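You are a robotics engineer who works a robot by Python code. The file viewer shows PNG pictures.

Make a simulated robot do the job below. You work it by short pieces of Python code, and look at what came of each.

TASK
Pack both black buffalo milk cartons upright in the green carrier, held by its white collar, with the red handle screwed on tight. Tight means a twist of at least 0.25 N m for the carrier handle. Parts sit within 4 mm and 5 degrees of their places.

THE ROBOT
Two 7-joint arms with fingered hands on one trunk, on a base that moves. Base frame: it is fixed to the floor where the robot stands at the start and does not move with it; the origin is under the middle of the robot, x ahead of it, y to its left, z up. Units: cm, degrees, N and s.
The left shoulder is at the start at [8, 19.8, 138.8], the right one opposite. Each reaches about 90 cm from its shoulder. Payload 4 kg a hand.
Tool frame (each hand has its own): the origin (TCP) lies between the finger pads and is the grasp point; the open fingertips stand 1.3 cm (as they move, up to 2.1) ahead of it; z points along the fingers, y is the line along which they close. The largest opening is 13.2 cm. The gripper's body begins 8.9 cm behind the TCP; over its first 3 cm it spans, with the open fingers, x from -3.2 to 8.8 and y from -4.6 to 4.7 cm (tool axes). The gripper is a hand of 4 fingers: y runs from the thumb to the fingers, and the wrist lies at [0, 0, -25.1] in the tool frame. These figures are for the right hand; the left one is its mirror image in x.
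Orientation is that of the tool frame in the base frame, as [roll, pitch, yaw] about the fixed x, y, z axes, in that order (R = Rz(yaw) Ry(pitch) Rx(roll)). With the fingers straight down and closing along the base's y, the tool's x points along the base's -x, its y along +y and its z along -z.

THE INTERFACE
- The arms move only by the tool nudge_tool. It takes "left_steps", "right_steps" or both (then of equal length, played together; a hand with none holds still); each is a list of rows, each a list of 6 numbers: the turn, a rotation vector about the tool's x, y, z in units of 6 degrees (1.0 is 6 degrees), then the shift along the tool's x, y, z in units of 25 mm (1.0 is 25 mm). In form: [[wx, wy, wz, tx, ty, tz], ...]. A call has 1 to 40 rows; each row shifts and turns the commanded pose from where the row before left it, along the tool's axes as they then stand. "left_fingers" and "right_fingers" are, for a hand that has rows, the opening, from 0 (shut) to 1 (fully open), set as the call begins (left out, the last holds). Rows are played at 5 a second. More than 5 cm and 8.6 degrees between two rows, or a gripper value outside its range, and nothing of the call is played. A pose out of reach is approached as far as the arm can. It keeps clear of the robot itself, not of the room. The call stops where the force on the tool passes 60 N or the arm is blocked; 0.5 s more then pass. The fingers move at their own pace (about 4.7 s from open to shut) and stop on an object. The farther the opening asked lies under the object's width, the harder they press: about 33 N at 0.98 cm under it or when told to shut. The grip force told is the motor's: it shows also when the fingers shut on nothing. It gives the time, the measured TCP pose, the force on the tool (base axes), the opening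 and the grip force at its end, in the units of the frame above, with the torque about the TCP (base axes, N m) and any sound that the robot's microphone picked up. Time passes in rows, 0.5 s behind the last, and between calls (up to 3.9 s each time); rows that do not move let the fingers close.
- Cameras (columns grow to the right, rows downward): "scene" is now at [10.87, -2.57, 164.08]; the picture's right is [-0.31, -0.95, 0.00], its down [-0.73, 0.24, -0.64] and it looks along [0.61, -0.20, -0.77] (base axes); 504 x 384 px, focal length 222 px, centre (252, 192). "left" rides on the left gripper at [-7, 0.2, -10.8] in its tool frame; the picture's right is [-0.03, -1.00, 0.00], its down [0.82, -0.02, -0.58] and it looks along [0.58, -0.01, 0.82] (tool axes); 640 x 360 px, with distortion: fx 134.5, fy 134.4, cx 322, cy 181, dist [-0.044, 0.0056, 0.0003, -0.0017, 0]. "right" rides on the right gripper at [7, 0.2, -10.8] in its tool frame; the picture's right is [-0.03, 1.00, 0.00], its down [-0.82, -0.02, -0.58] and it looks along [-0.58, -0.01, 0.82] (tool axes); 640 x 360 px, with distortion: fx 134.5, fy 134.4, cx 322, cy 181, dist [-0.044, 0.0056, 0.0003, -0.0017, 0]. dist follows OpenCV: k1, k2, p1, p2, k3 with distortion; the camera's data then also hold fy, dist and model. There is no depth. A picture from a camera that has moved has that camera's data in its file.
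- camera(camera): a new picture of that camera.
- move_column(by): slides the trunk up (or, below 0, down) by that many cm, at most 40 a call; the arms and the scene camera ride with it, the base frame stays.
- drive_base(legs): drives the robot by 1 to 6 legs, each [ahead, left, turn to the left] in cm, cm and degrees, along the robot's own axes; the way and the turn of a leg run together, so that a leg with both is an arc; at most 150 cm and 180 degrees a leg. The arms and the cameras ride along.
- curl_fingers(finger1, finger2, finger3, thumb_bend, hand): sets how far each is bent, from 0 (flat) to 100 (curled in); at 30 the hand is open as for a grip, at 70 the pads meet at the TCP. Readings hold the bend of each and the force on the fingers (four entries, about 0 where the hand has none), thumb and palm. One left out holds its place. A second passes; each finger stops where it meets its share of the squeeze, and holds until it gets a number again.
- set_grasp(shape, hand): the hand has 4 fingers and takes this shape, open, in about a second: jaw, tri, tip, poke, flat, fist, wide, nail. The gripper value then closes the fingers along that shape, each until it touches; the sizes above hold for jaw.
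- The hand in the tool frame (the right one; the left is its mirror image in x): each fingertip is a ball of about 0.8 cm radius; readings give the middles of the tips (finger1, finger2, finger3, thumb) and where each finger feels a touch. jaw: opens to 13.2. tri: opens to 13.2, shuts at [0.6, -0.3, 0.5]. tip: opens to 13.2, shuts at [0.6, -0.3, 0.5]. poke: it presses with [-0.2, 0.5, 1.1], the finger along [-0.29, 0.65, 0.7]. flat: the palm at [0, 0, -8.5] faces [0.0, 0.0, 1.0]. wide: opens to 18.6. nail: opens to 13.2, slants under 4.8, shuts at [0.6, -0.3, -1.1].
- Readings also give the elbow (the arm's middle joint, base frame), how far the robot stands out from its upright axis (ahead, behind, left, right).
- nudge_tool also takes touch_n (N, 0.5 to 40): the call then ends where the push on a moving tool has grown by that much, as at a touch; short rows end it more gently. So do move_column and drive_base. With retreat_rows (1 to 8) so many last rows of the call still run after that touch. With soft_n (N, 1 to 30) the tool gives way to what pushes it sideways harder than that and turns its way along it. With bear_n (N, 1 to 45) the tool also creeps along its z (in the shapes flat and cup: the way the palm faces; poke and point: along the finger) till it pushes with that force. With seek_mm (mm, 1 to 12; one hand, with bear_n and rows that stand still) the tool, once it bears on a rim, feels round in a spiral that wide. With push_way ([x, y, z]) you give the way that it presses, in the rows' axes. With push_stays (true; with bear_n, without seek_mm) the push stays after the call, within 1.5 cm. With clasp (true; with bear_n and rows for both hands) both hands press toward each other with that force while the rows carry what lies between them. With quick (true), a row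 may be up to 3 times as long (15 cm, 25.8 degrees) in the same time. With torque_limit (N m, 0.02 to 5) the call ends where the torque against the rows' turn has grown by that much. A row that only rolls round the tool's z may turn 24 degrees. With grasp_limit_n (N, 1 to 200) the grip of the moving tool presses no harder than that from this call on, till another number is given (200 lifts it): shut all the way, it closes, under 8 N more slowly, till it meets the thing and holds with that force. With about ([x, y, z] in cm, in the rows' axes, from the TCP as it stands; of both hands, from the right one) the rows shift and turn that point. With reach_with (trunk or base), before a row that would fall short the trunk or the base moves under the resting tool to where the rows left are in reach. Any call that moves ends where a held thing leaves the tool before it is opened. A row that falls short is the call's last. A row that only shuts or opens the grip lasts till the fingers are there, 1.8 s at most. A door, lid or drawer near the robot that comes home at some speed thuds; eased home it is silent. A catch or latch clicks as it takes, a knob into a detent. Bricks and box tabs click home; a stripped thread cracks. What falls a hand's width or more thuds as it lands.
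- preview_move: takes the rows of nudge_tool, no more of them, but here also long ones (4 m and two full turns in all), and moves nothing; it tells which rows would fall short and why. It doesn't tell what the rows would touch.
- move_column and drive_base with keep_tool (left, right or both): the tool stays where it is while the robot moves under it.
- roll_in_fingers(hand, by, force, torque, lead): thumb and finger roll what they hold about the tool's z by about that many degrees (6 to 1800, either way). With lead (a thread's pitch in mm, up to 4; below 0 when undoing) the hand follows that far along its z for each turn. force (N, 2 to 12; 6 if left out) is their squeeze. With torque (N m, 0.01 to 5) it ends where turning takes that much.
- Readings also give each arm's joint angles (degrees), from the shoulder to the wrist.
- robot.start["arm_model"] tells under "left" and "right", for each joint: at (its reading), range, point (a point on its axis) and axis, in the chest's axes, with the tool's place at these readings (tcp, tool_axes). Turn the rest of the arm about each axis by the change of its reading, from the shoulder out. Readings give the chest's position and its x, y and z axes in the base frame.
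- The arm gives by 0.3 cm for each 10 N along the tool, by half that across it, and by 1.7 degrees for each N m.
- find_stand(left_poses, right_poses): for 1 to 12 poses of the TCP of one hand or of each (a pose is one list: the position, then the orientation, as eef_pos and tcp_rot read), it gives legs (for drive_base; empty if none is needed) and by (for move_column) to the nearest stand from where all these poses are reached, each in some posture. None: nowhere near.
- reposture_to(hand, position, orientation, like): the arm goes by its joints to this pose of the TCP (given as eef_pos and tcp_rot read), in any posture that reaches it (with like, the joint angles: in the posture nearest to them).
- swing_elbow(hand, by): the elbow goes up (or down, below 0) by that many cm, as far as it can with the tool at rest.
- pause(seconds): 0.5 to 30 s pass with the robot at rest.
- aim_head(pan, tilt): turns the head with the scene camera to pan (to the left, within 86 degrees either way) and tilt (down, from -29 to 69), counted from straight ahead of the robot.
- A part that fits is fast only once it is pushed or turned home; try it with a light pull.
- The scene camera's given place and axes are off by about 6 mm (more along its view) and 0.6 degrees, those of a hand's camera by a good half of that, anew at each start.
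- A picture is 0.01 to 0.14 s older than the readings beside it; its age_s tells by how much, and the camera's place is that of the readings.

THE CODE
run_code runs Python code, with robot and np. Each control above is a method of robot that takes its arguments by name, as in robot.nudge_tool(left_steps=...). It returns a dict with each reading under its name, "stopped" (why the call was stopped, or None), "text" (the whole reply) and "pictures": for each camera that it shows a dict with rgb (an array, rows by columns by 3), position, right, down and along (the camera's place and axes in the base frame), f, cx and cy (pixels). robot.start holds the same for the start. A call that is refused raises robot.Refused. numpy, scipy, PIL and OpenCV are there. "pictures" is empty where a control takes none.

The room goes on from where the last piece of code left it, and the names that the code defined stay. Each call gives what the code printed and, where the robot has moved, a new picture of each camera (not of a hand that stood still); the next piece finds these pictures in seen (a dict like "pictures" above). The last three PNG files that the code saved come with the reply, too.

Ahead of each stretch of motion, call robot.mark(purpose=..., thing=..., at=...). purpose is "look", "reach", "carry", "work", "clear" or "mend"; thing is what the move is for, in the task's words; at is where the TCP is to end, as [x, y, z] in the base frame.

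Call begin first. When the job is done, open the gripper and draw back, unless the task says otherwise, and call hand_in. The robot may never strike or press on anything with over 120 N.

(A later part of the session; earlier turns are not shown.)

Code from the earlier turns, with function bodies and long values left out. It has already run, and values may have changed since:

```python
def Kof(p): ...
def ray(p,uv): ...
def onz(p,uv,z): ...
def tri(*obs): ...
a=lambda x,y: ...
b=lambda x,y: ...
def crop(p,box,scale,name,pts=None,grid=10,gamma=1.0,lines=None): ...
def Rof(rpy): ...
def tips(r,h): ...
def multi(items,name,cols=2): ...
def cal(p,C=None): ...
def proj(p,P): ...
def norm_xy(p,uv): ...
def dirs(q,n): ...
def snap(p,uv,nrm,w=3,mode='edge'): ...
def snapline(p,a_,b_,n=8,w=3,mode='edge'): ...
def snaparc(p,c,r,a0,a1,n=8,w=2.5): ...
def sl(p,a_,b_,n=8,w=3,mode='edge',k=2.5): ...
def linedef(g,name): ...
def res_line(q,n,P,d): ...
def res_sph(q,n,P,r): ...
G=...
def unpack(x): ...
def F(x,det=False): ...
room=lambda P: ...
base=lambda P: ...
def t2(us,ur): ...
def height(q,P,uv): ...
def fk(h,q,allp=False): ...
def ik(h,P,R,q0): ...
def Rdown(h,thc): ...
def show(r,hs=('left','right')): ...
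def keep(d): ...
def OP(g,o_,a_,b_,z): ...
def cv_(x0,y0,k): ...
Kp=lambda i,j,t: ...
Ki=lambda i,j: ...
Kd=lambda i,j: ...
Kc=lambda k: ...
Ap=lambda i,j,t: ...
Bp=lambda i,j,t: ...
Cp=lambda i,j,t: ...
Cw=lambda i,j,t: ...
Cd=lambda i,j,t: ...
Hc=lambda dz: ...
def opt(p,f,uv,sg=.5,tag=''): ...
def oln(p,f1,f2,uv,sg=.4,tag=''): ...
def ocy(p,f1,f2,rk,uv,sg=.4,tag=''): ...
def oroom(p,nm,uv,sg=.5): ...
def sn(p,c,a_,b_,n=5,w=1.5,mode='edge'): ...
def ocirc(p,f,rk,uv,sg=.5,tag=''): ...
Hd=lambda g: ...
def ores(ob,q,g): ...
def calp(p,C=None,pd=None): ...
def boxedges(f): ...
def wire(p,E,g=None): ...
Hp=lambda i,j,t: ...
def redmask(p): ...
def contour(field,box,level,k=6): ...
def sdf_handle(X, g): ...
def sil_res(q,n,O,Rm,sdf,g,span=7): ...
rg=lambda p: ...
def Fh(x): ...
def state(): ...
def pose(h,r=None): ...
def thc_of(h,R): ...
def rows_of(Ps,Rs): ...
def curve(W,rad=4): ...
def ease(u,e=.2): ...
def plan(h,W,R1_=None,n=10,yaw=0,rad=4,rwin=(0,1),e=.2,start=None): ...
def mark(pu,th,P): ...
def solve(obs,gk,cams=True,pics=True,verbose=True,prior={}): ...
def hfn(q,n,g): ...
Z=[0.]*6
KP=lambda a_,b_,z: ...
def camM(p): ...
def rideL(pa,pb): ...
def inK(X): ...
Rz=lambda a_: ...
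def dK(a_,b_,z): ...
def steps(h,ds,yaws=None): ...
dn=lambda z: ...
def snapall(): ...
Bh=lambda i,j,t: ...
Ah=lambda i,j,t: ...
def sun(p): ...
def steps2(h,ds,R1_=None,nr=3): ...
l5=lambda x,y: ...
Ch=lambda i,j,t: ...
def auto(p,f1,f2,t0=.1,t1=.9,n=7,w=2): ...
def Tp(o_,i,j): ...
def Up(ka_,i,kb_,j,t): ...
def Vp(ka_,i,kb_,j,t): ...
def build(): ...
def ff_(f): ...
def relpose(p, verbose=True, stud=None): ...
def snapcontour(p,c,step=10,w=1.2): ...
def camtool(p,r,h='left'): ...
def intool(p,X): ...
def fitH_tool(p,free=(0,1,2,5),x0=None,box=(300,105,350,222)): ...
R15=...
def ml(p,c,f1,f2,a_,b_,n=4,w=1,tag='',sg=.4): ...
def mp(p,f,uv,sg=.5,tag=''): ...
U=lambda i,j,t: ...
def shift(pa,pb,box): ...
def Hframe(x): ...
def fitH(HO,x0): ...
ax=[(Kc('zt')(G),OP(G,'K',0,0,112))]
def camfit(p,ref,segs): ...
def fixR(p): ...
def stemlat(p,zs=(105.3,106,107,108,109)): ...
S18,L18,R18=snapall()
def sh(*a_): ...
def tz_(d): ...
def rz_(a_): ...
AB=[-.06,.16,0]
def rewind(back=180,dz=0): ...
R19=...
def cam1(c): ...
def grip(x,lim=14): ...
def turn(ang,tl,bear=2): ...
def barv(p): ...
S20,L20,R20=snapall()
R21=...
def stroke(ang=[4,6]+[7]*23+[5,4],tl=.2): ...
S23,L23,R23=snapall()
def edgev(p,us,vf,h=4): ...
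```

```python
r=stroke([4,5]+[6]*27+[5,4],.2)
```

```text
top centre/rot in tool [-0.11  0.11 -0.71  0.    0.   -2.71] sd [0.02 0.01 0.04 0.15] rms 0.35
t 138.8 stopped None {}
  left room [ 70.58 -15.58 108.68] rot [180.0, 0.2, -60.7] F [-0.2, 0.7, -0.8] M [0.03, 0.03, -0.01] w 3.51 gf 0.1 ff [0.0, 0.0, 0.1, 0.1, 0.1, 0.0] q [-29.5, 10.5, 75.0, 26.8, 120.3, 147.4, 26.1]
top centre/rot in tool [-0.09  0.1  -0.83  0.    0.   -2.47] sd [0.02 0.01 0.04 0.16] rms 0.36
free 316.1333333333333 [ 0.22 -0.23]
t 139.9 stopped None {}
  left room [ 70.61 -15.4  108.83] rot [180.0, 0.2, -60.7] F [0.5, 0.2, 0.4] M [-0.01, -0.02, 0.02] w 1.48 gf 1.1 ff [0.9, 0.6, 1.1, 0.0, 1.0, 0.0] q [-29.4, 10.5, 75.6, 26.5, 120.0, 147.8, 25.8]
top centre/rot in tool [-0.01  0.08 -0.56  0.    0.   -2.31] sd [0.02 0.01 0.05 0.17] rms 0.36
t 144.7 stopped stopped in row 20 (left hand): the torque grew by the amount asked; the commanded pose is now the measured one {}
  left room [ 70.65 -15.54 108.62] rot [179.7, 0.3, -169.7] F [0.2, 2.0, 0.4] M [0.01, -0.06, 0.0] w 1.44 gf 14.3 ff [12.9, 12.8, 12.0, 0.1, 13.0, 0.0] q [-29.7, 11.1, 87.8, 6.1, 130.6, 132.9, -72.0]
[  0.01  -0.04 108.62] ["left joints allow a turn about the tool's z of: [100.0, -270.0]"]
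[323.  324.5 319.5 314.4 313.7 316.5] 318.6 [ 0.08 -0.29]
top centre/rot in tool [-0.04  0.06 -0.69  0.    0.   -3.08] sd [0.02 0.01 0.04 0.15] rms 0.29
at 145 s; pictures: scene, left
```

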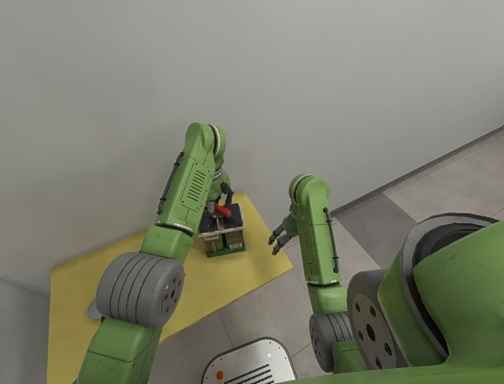

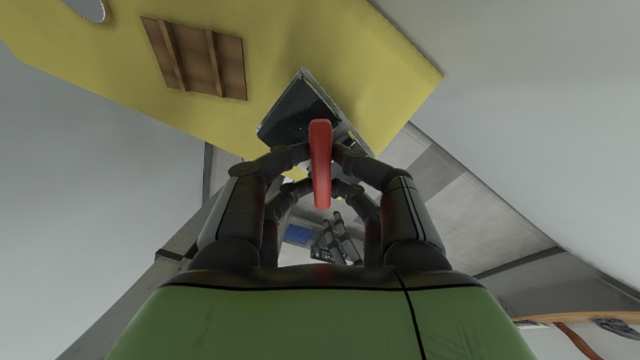

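```python
S24,L24,R24=snapall()
P0,_=pose('left');mark('work','red handle',P0)
r=show(robot.nudge_tool(left_steps=[rz_(1.2)]*12,about=[-.04,.06,0],torque_limit=.38,grasp_limit_n=22),['left']);print(r['text'][:420]);print(r['text'][-200:])
S25,L25,R25=snapall();fitH_tool(L25)
print(sh(R24,R25,(425,232,470,265)),sh(R24,R25,(430,165,458,186)),sh(R15,R25,(430,165,458,186)))
multi([(R24,(400,160,600,360),3.8,dict(gamma=.7)),(R25,(400,160,600,360),3.8,dict(gamma=.7))],'a.png')
```

```text
t 149.0 stopped None {}
  left room [ 70.64 -15.56 108.58] rot [179.9, 0.3, 176.1] F [2.0, 0.7, 1.3] M [0.03, -0.03, 0.31] w 1.5 gf 21.5 ff [22.1, 18.0, 21.9, 0.0, 18.0, 0.1] q [-29.7, 10.5, 85.8, 10.9, 128.4, 136.2, -88.5]
time_s: 149.0
left_eef_pos: [62.82, -35.86, 108.58]
left_tcp_rot: [179.9, 0.3, 176.1]
left_ft_force: [2.0, 0.7, 1.3]
left_moment: [0.03, -0.03, 0.31]
left_grip_width: 1.5
left_gripper_force: 21.5
left_shape: jaw
left_bend: [66.0, 68.0, 66.0, 66.0]
left_finger forces: [22.1, 18.0, 21.9, 0.0, 18.0, 0.1]
left_fingertips: [[-1.82, 1.56, 0.54], [1.87, 1.25, 0.44], [1.8, -1.53, 0.44], [-1.83, -1.19, 0.41]]
left_touch: [[-1
 -26.8]
stands out: [60.4, 27.5, 28.9, 34.2]
chest position: [19.41, -8.5, 139.39]
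chest axes: [[0.891, -0.4539, -0.0016], [0.4539, 0.891, 0.0008], [0.001, -0.0014, 1.0]]
head pan, tilt: [-18.2, 49.9]
top centre/rot in tool [-0.02  0.07 -0.72  0.    0.   -4.93] sd [0.02 0.01 0.03 0.15] rms 0.25
[ 0.48 -0.46] [0.07 0.37] [-0.33  0.28]
at 149 s; pictures: scene, left, a.png
```

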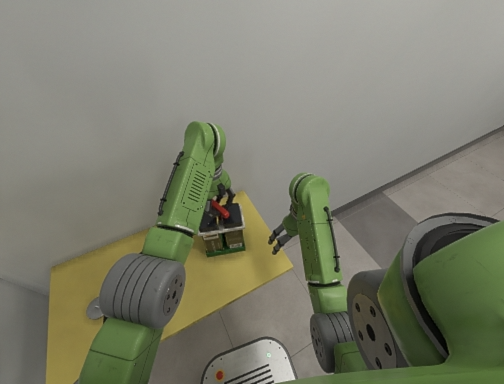

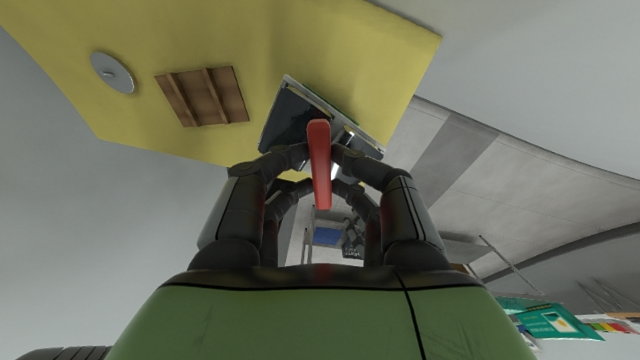

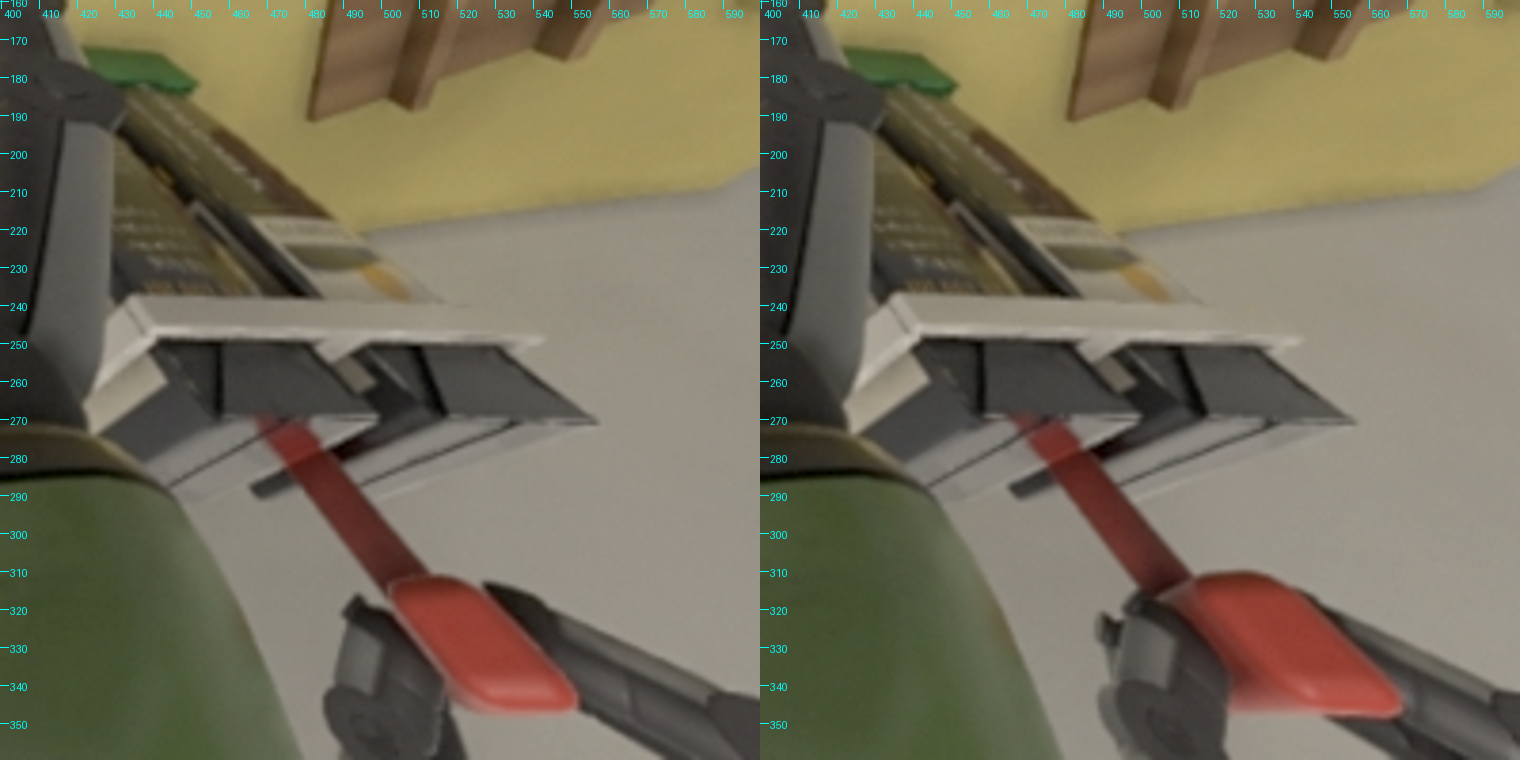

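```python
r=show(robot.nudge_tool(left_steps=[rz_(1.35)]*6,about=[-.02,.07,0],torque_limit=.17),['left']);print([l for l in r['text'].split('\n') if 'ound' in l or 'heard' in l or 'crack' in l])
S26,L26,R26=snapall();fitH_tool(L26)
print(sh(R25,R26,(425,232,470,265)),sh(R25,R26,(430,165,458,186)),sh(R15,R26,(430,165,458,186)))
multi([(R25,(400,160,600,360),3.8,dict(gamma=.7)),(R26,(400,160,600,360),3.8,dict(gamma=.7))],'a.png')
```

```text
t 150.4 stopped None {}
  left room [ 70.62 -15.57 108.59] rot [179.7, 0.0, 168.3] F [2.7, -0.6, -0.8] M [-0.01, -0.08, 0.35] w 1.45 gf 21.8 ff [22.6, 17.2, 22.5, 0.1, 17.5, 0.0] q [-29.8, 10.7, 86.7, 9.1, 128.9, 135.5, -95.8]
[]
top centre/rot in tool [-0.03  0.06 -0.7   0.    0.   -5.47] sd [0.02 0.01 0.04 0.16] rms 0.31
[ 0.29 -0.2 ] [ 0.03 -0.03] [0.1  0.52]
at 150 s; pictures: scene, left, a.png
```

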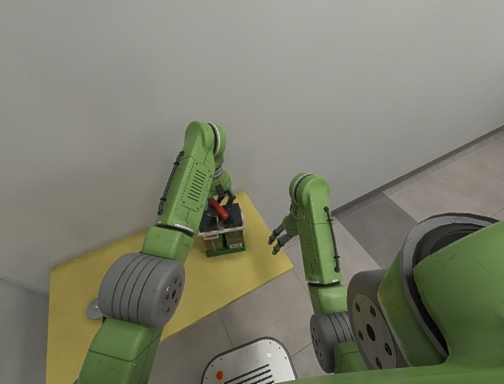

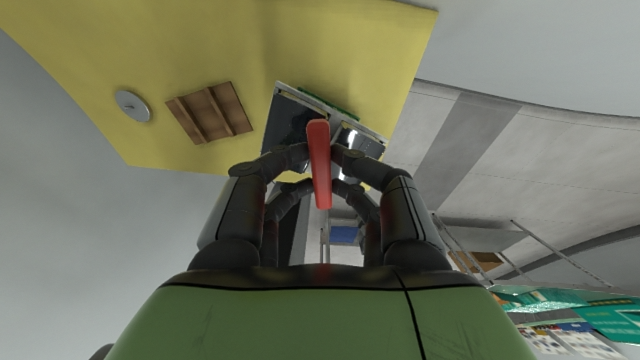

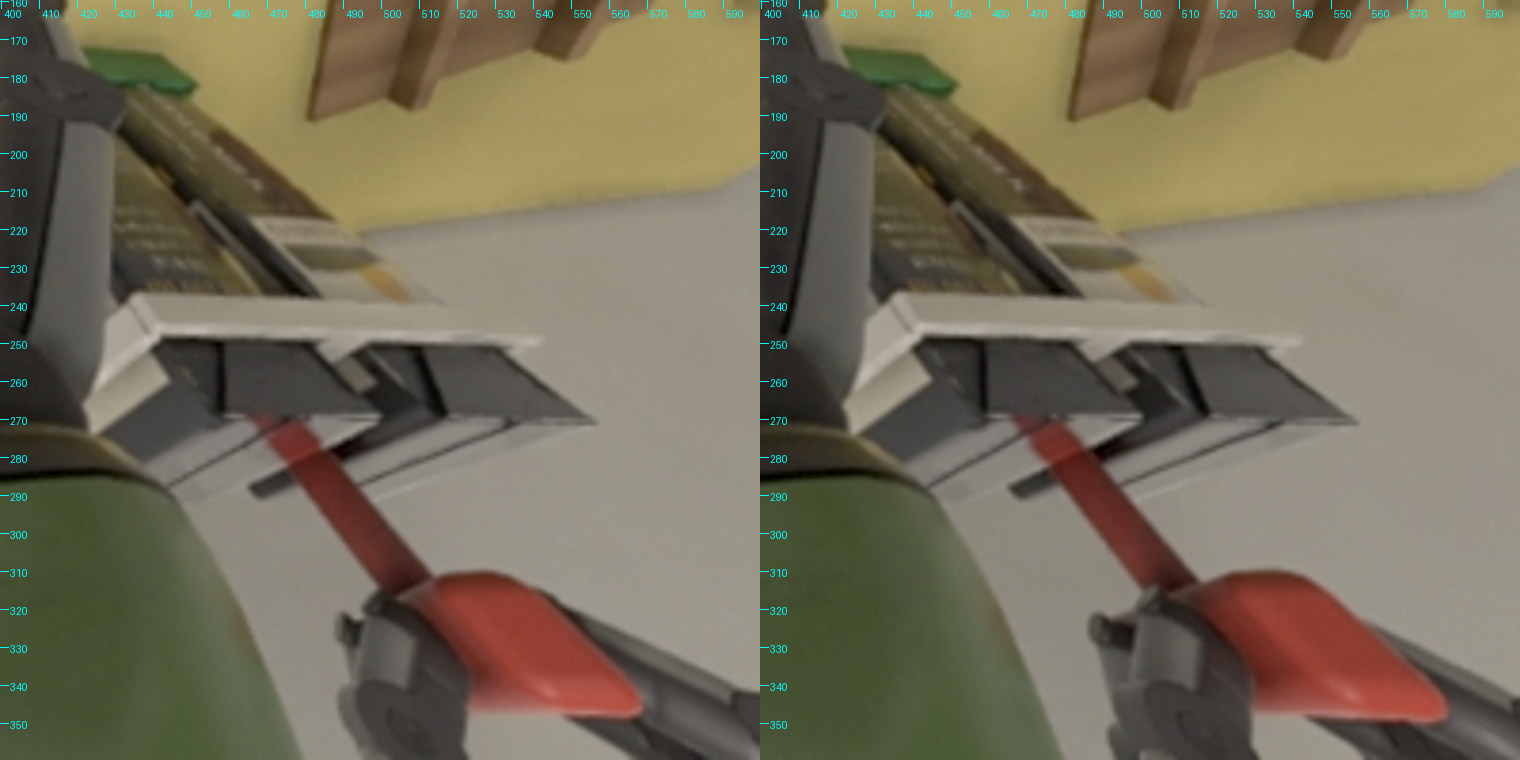

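```python
P0,R0_=pose('left')
W=[P0+[0,0,4.2],[71.5,-2,112.5],[65,8,106]]
rows,Ps,Rs=plan('left',W,None,n=14,rad=[1.8,6],e=.35)
rows=[Z,Z,Z]+rows
pv=robot.preview_move(left_steps=rows)['text'];print(pv)
if 'every row' in pv:
    mark('clear','red handle',W[-1])
    r=show(robot.nudge_tool(left_steps=rows,left_fingers=1.0))
    S27,L27,R27=snapall();fixR(R27)
    print(sh(R26,R27,(425,232,470,265)),sh(R15,R27,(425,232,470,265)),stemlat(R27,(105,106)))
    multi([(R26,(400,160,600,360),3.8,dict(gamma=.7)),(R27,(400,160,600,360),3.8,dict(gamma=.7))],'a.png')
    multi([(S27,(190,190,255,265),11,dict(gamma=.6)),(S27,(190,190,255,265),11,dict(gamma=.6,lines=wire(S27,boxedges(Kp)+boxedges(U))))],'b.png')
```

```text
plan left len 30.1 maxstep 3.31 cm 0.0 deg
left hand would fall short: row 11, 12, 13 (row 11: joint 3, 6 at its end (1 is at the shoulder); short by 3.3 cm and 0.0 degrees; another posture of the arm reaches the last pose; with reach_with the robot looks for a place from which the rows are in reach)
left fingertips at the last pose, as now bent (base frame): [[66.9, -10.5, 105.6], [63.3, -10.1, 105.6], [62.7, -12.7, 105.6], [66.3, -13.2, 105.6]]
at 150 s; pictures: scene
```

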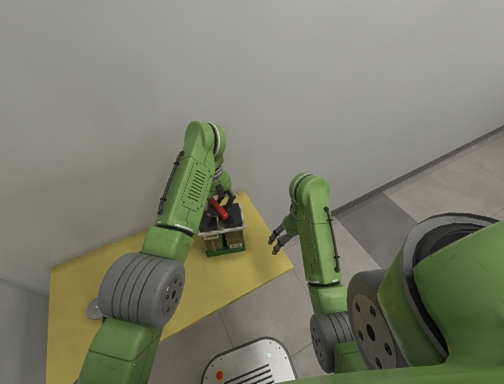

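```python
W=[P0+[0,0,4.0],[75,-3,112.0],[71,11,104.5]]
rows,Ps,Rs=plan('left',W,None,n=15,rad=[1.8,4,4][:2],e=.35)
print(Ps)
rows=[Z,Z,Z]+rows
pv=robot.preview_move(left_steps=rows)['text'];print(pv)
if 'every row' in pv:
    mark('clear','red handle',W[-1])
    r=show(robot.nudge_tool(left_steps=rows,left_fingers=0.7))
    S27,L27,R27=snapall();fixR(R27)
    print(sh(R26,R27,(425,232,470,265)),sh(R15,R27,(425,232,470,265)),stemlat(R27,(105,106)))
    multi([(R26,(400,160,600,360),3.8,dict(gamma=.7)),(R27,(400,160,600,360),3.8,dict(gamma=.7))],'a.png')
    multi([(S27,(190,190,255,265),11,dict(gamma=.6)),(S27,(190,190,255,265),11,dict(gamma=.6,lines=wire(S27,boxedges(Kp)+boxedges(U))))],'b.png')
```

```text
plan left len 32.6 maxstep 3.34 cm 0.0 deg
[[ 70.62 -15.57 108.59]
 [ 70.62 -15.57 108.91]
 [ 70.62 -15.57 109.87]
 [ 70.65 -15.5  111.45]
 [ 71.22 -13.86 112.51]
 [ 72.16 -11.15 112.38]
 [ 73.25  -8.01 112.24]
 [ 74.22  -4.82 111.97]
 [ 74.4   -1.61 111.1 ]
 [ 73.76   1.34 109.67]
 [ 72.95   4.19 108.15]
 [ 72.25   6.64 106.84]
 [ 71.7    8.55 105.81]
 [ 71.31   9.91 105.08]
 [ 71.08  10.73 104.65]
 [ 71.    11.   104.5 ]]
every row is in reach
left fingertips at the last pose, as now bent (base frame): [[73.5, -9.5, 104.1], [69.9, -9.1, 104.2], [69.3, -11.7, 104.2], [72.9, -12.2, 104.2]]
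t 156.5 stopped None {}
  left room [ 71.38  11.04 104.58] rot [179.8, 0.0, 167.7] F [-1.7, -0.4, -0.3] M [0.0, 0.04, 0.03] w 8.79 gf 0.1 ff [0.0, 0.1, 0.1, 0.0, 0.0, 0.0] q [2.5, -25.3, 95.7, 41.7, 120.7, 146.6, -137.0]
  right room [ 53.9  -34.05  98.69] rot [-179.9, -0.1, 153.0] F [0.6, 0.8, -0.3] M [0.01, -0.01, 0.0] w 13.21 gf 0.0 ff [0.0, 0.0, 0.0, 0.0, 0.0, 0.0] q [11.6, -38.7, 70.9, 83.9, 112.1, 157.0, 10.6]
[-0.61  0.34] [ 0.21 -0.56] [(105, -0.21, 1.15), (106, -0.22, 1.2)]
at 157 s; pictures: scene, left, a.png, b.png
```

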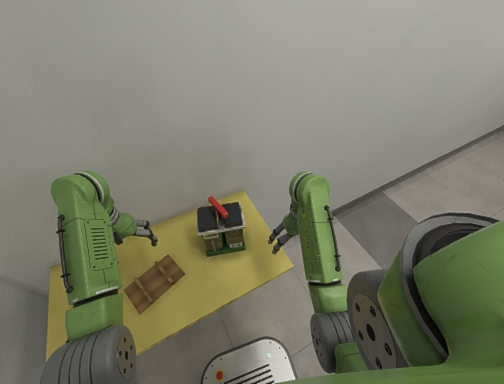

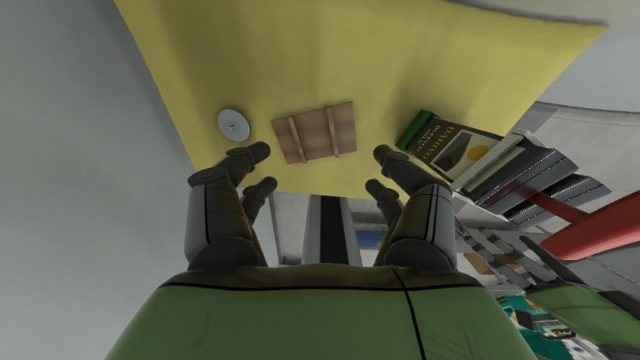

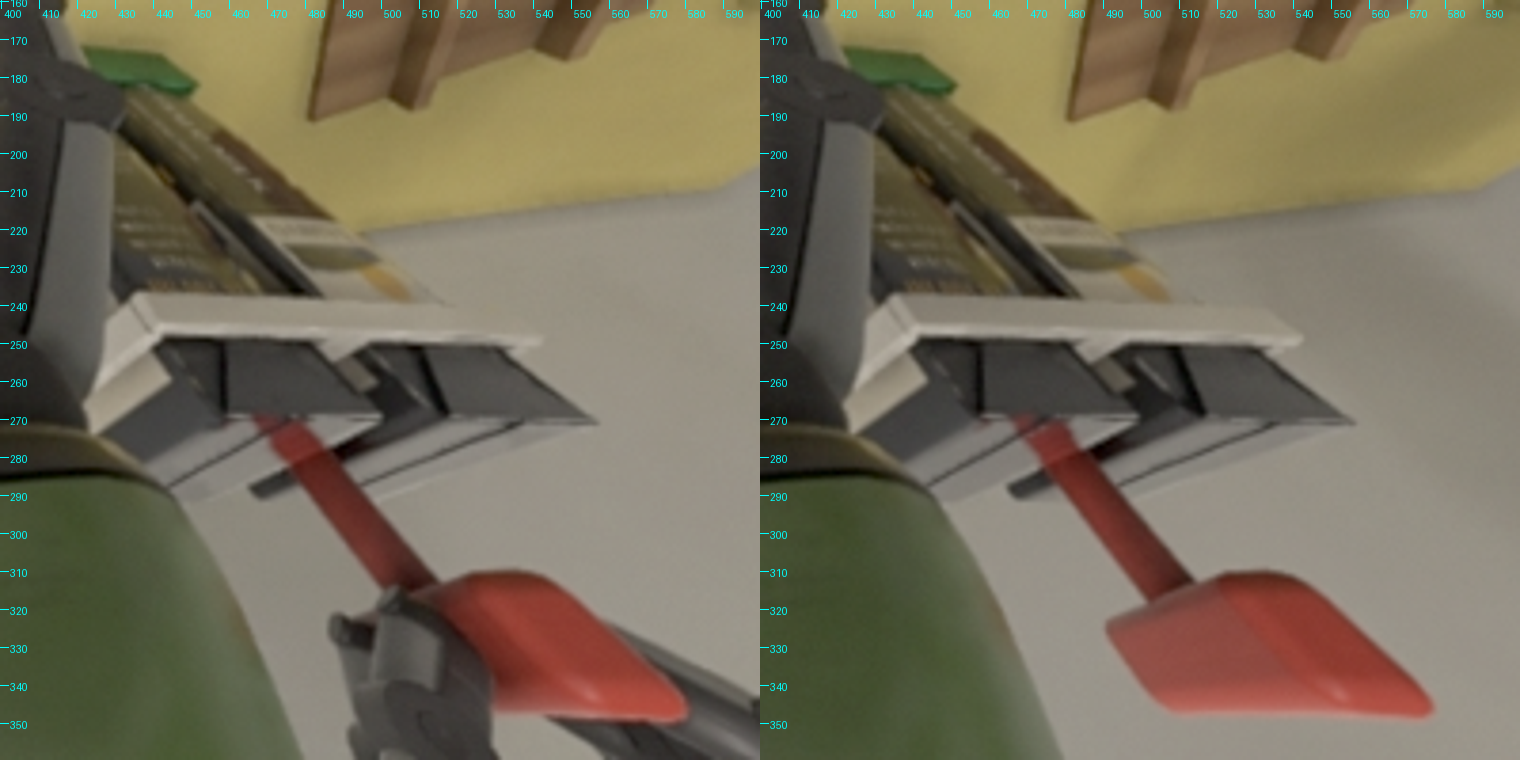

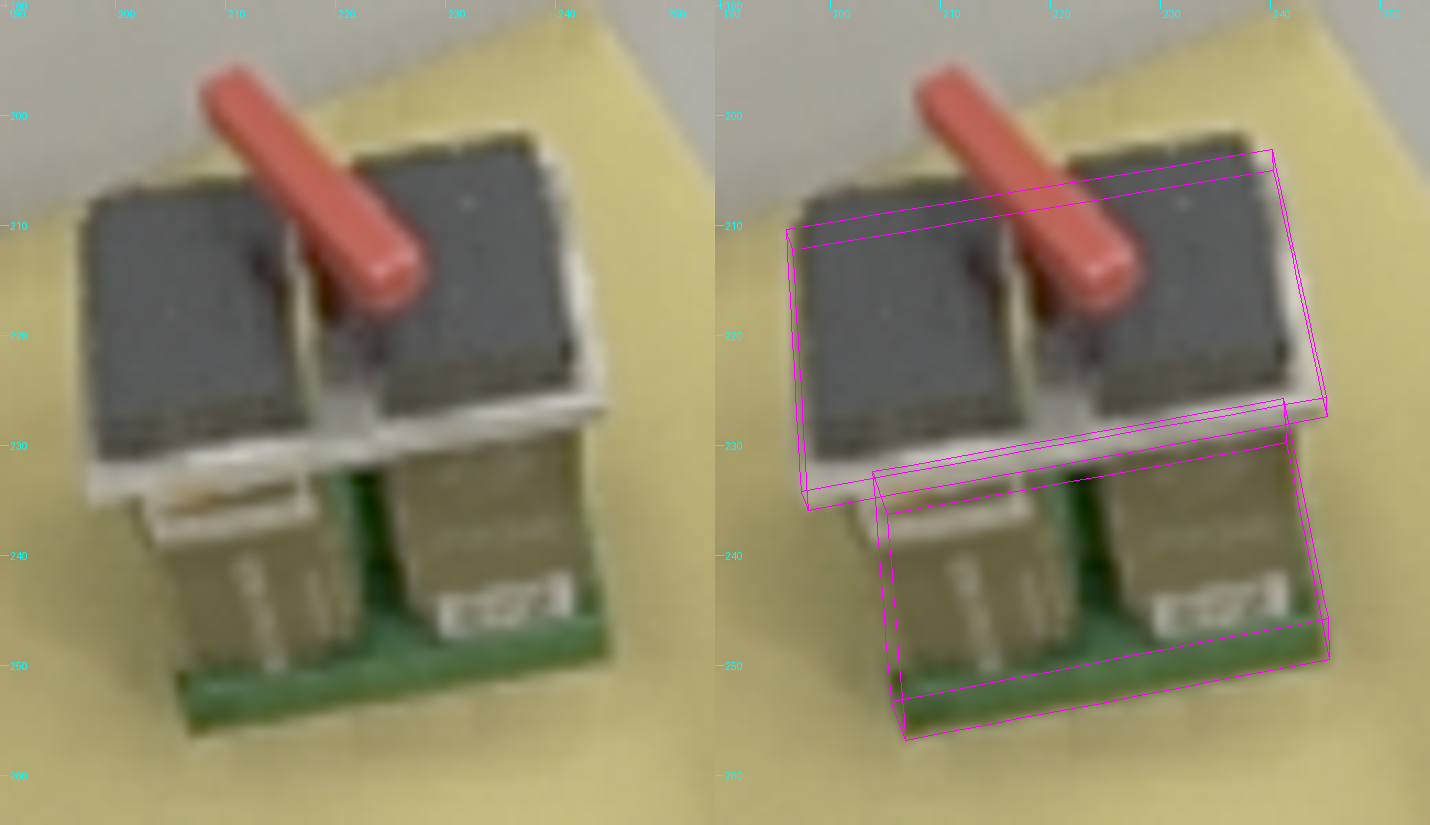

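```python
E=boxedges(Kp)+boxedges(U)+ax
crop(L27,(385,95,640,275),5.8,'a.png',gamma=.6,lines=wire(L27,E))
crop(R27,(400,160,600,360),6,'b.png',gamma=.7,lines=wire(R27,E))
q=calp(R27);c=OP(G,'K',0,0,0);d=(c-q['position'])*[1,1,0];d/=np.linalg.norm(d);lat=np.array([-d[1],d[0],0])
for z in(105.2,105.8,106.3):
    o_=[]
    for sg in(-1,1):
        u=proj(q,c+[0,0,z]+lat*(sg*.66-.15))[0];uv=snap(R27,u,np.array([.77,-.64]),2.5)[0];oo,v=ray(q,uv);X=oo+v*((c-oo)@d)/(v@d);o_.append((X-c)@lat)
    print(z,np.mean(o_).round(3),np.diff(o_))
```

```text
105.2 -0.139 [1.37]
105.8 -0.134 [1.37]
106.3 -0.134 [1.37]
at 157 s; pictures: a.png, b.png
```

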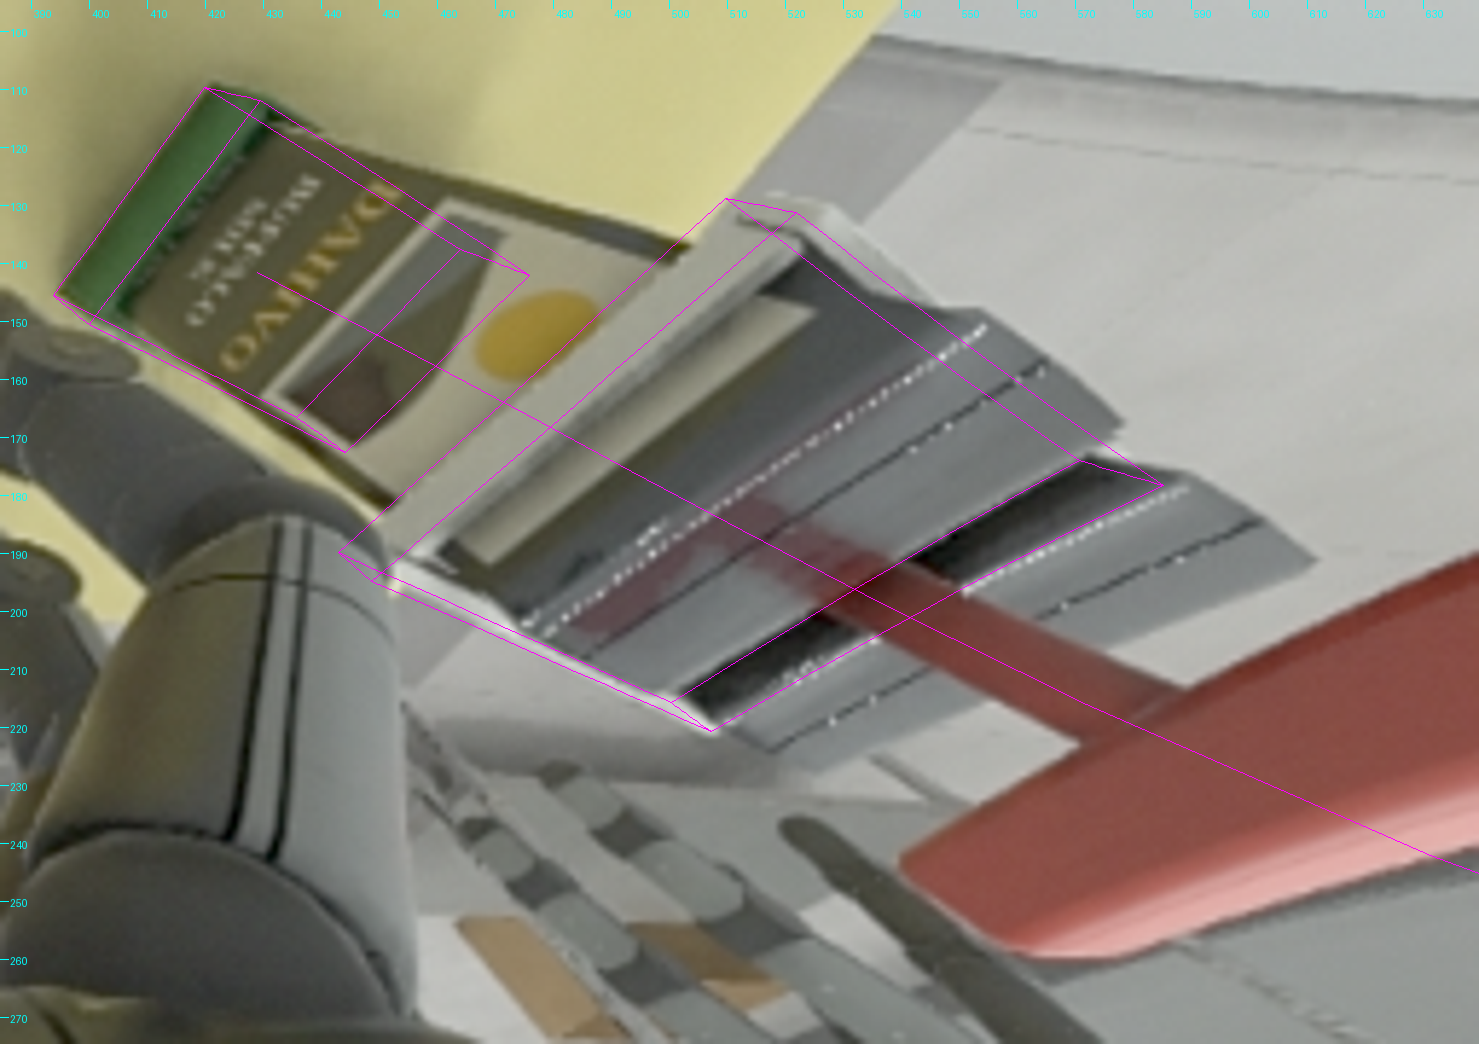

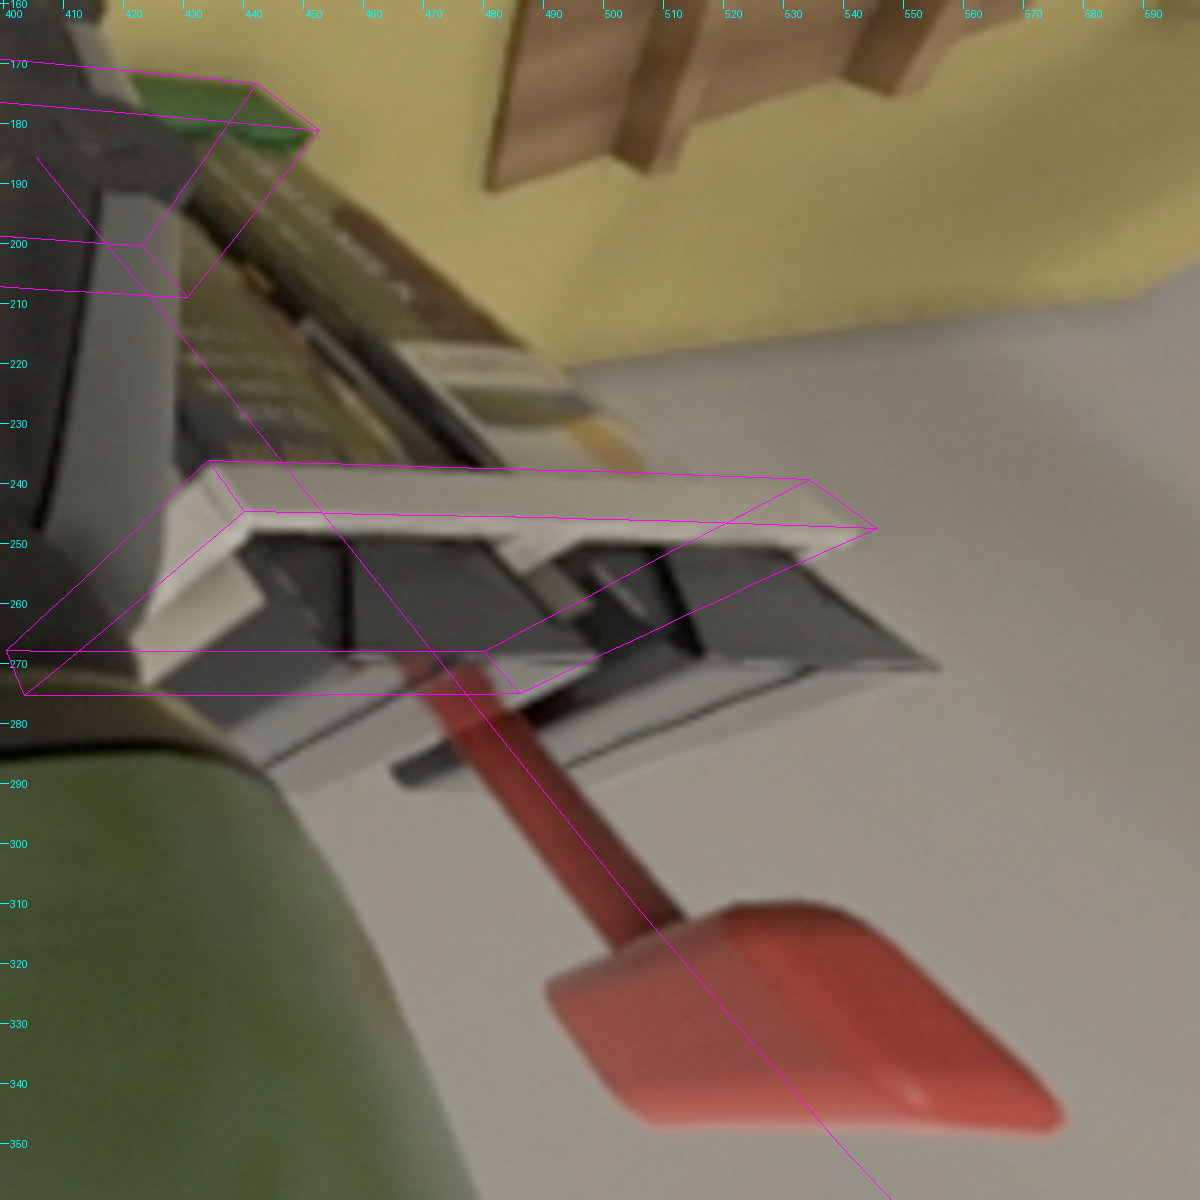

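Request:
hand_in()

```text
Handed in.
```

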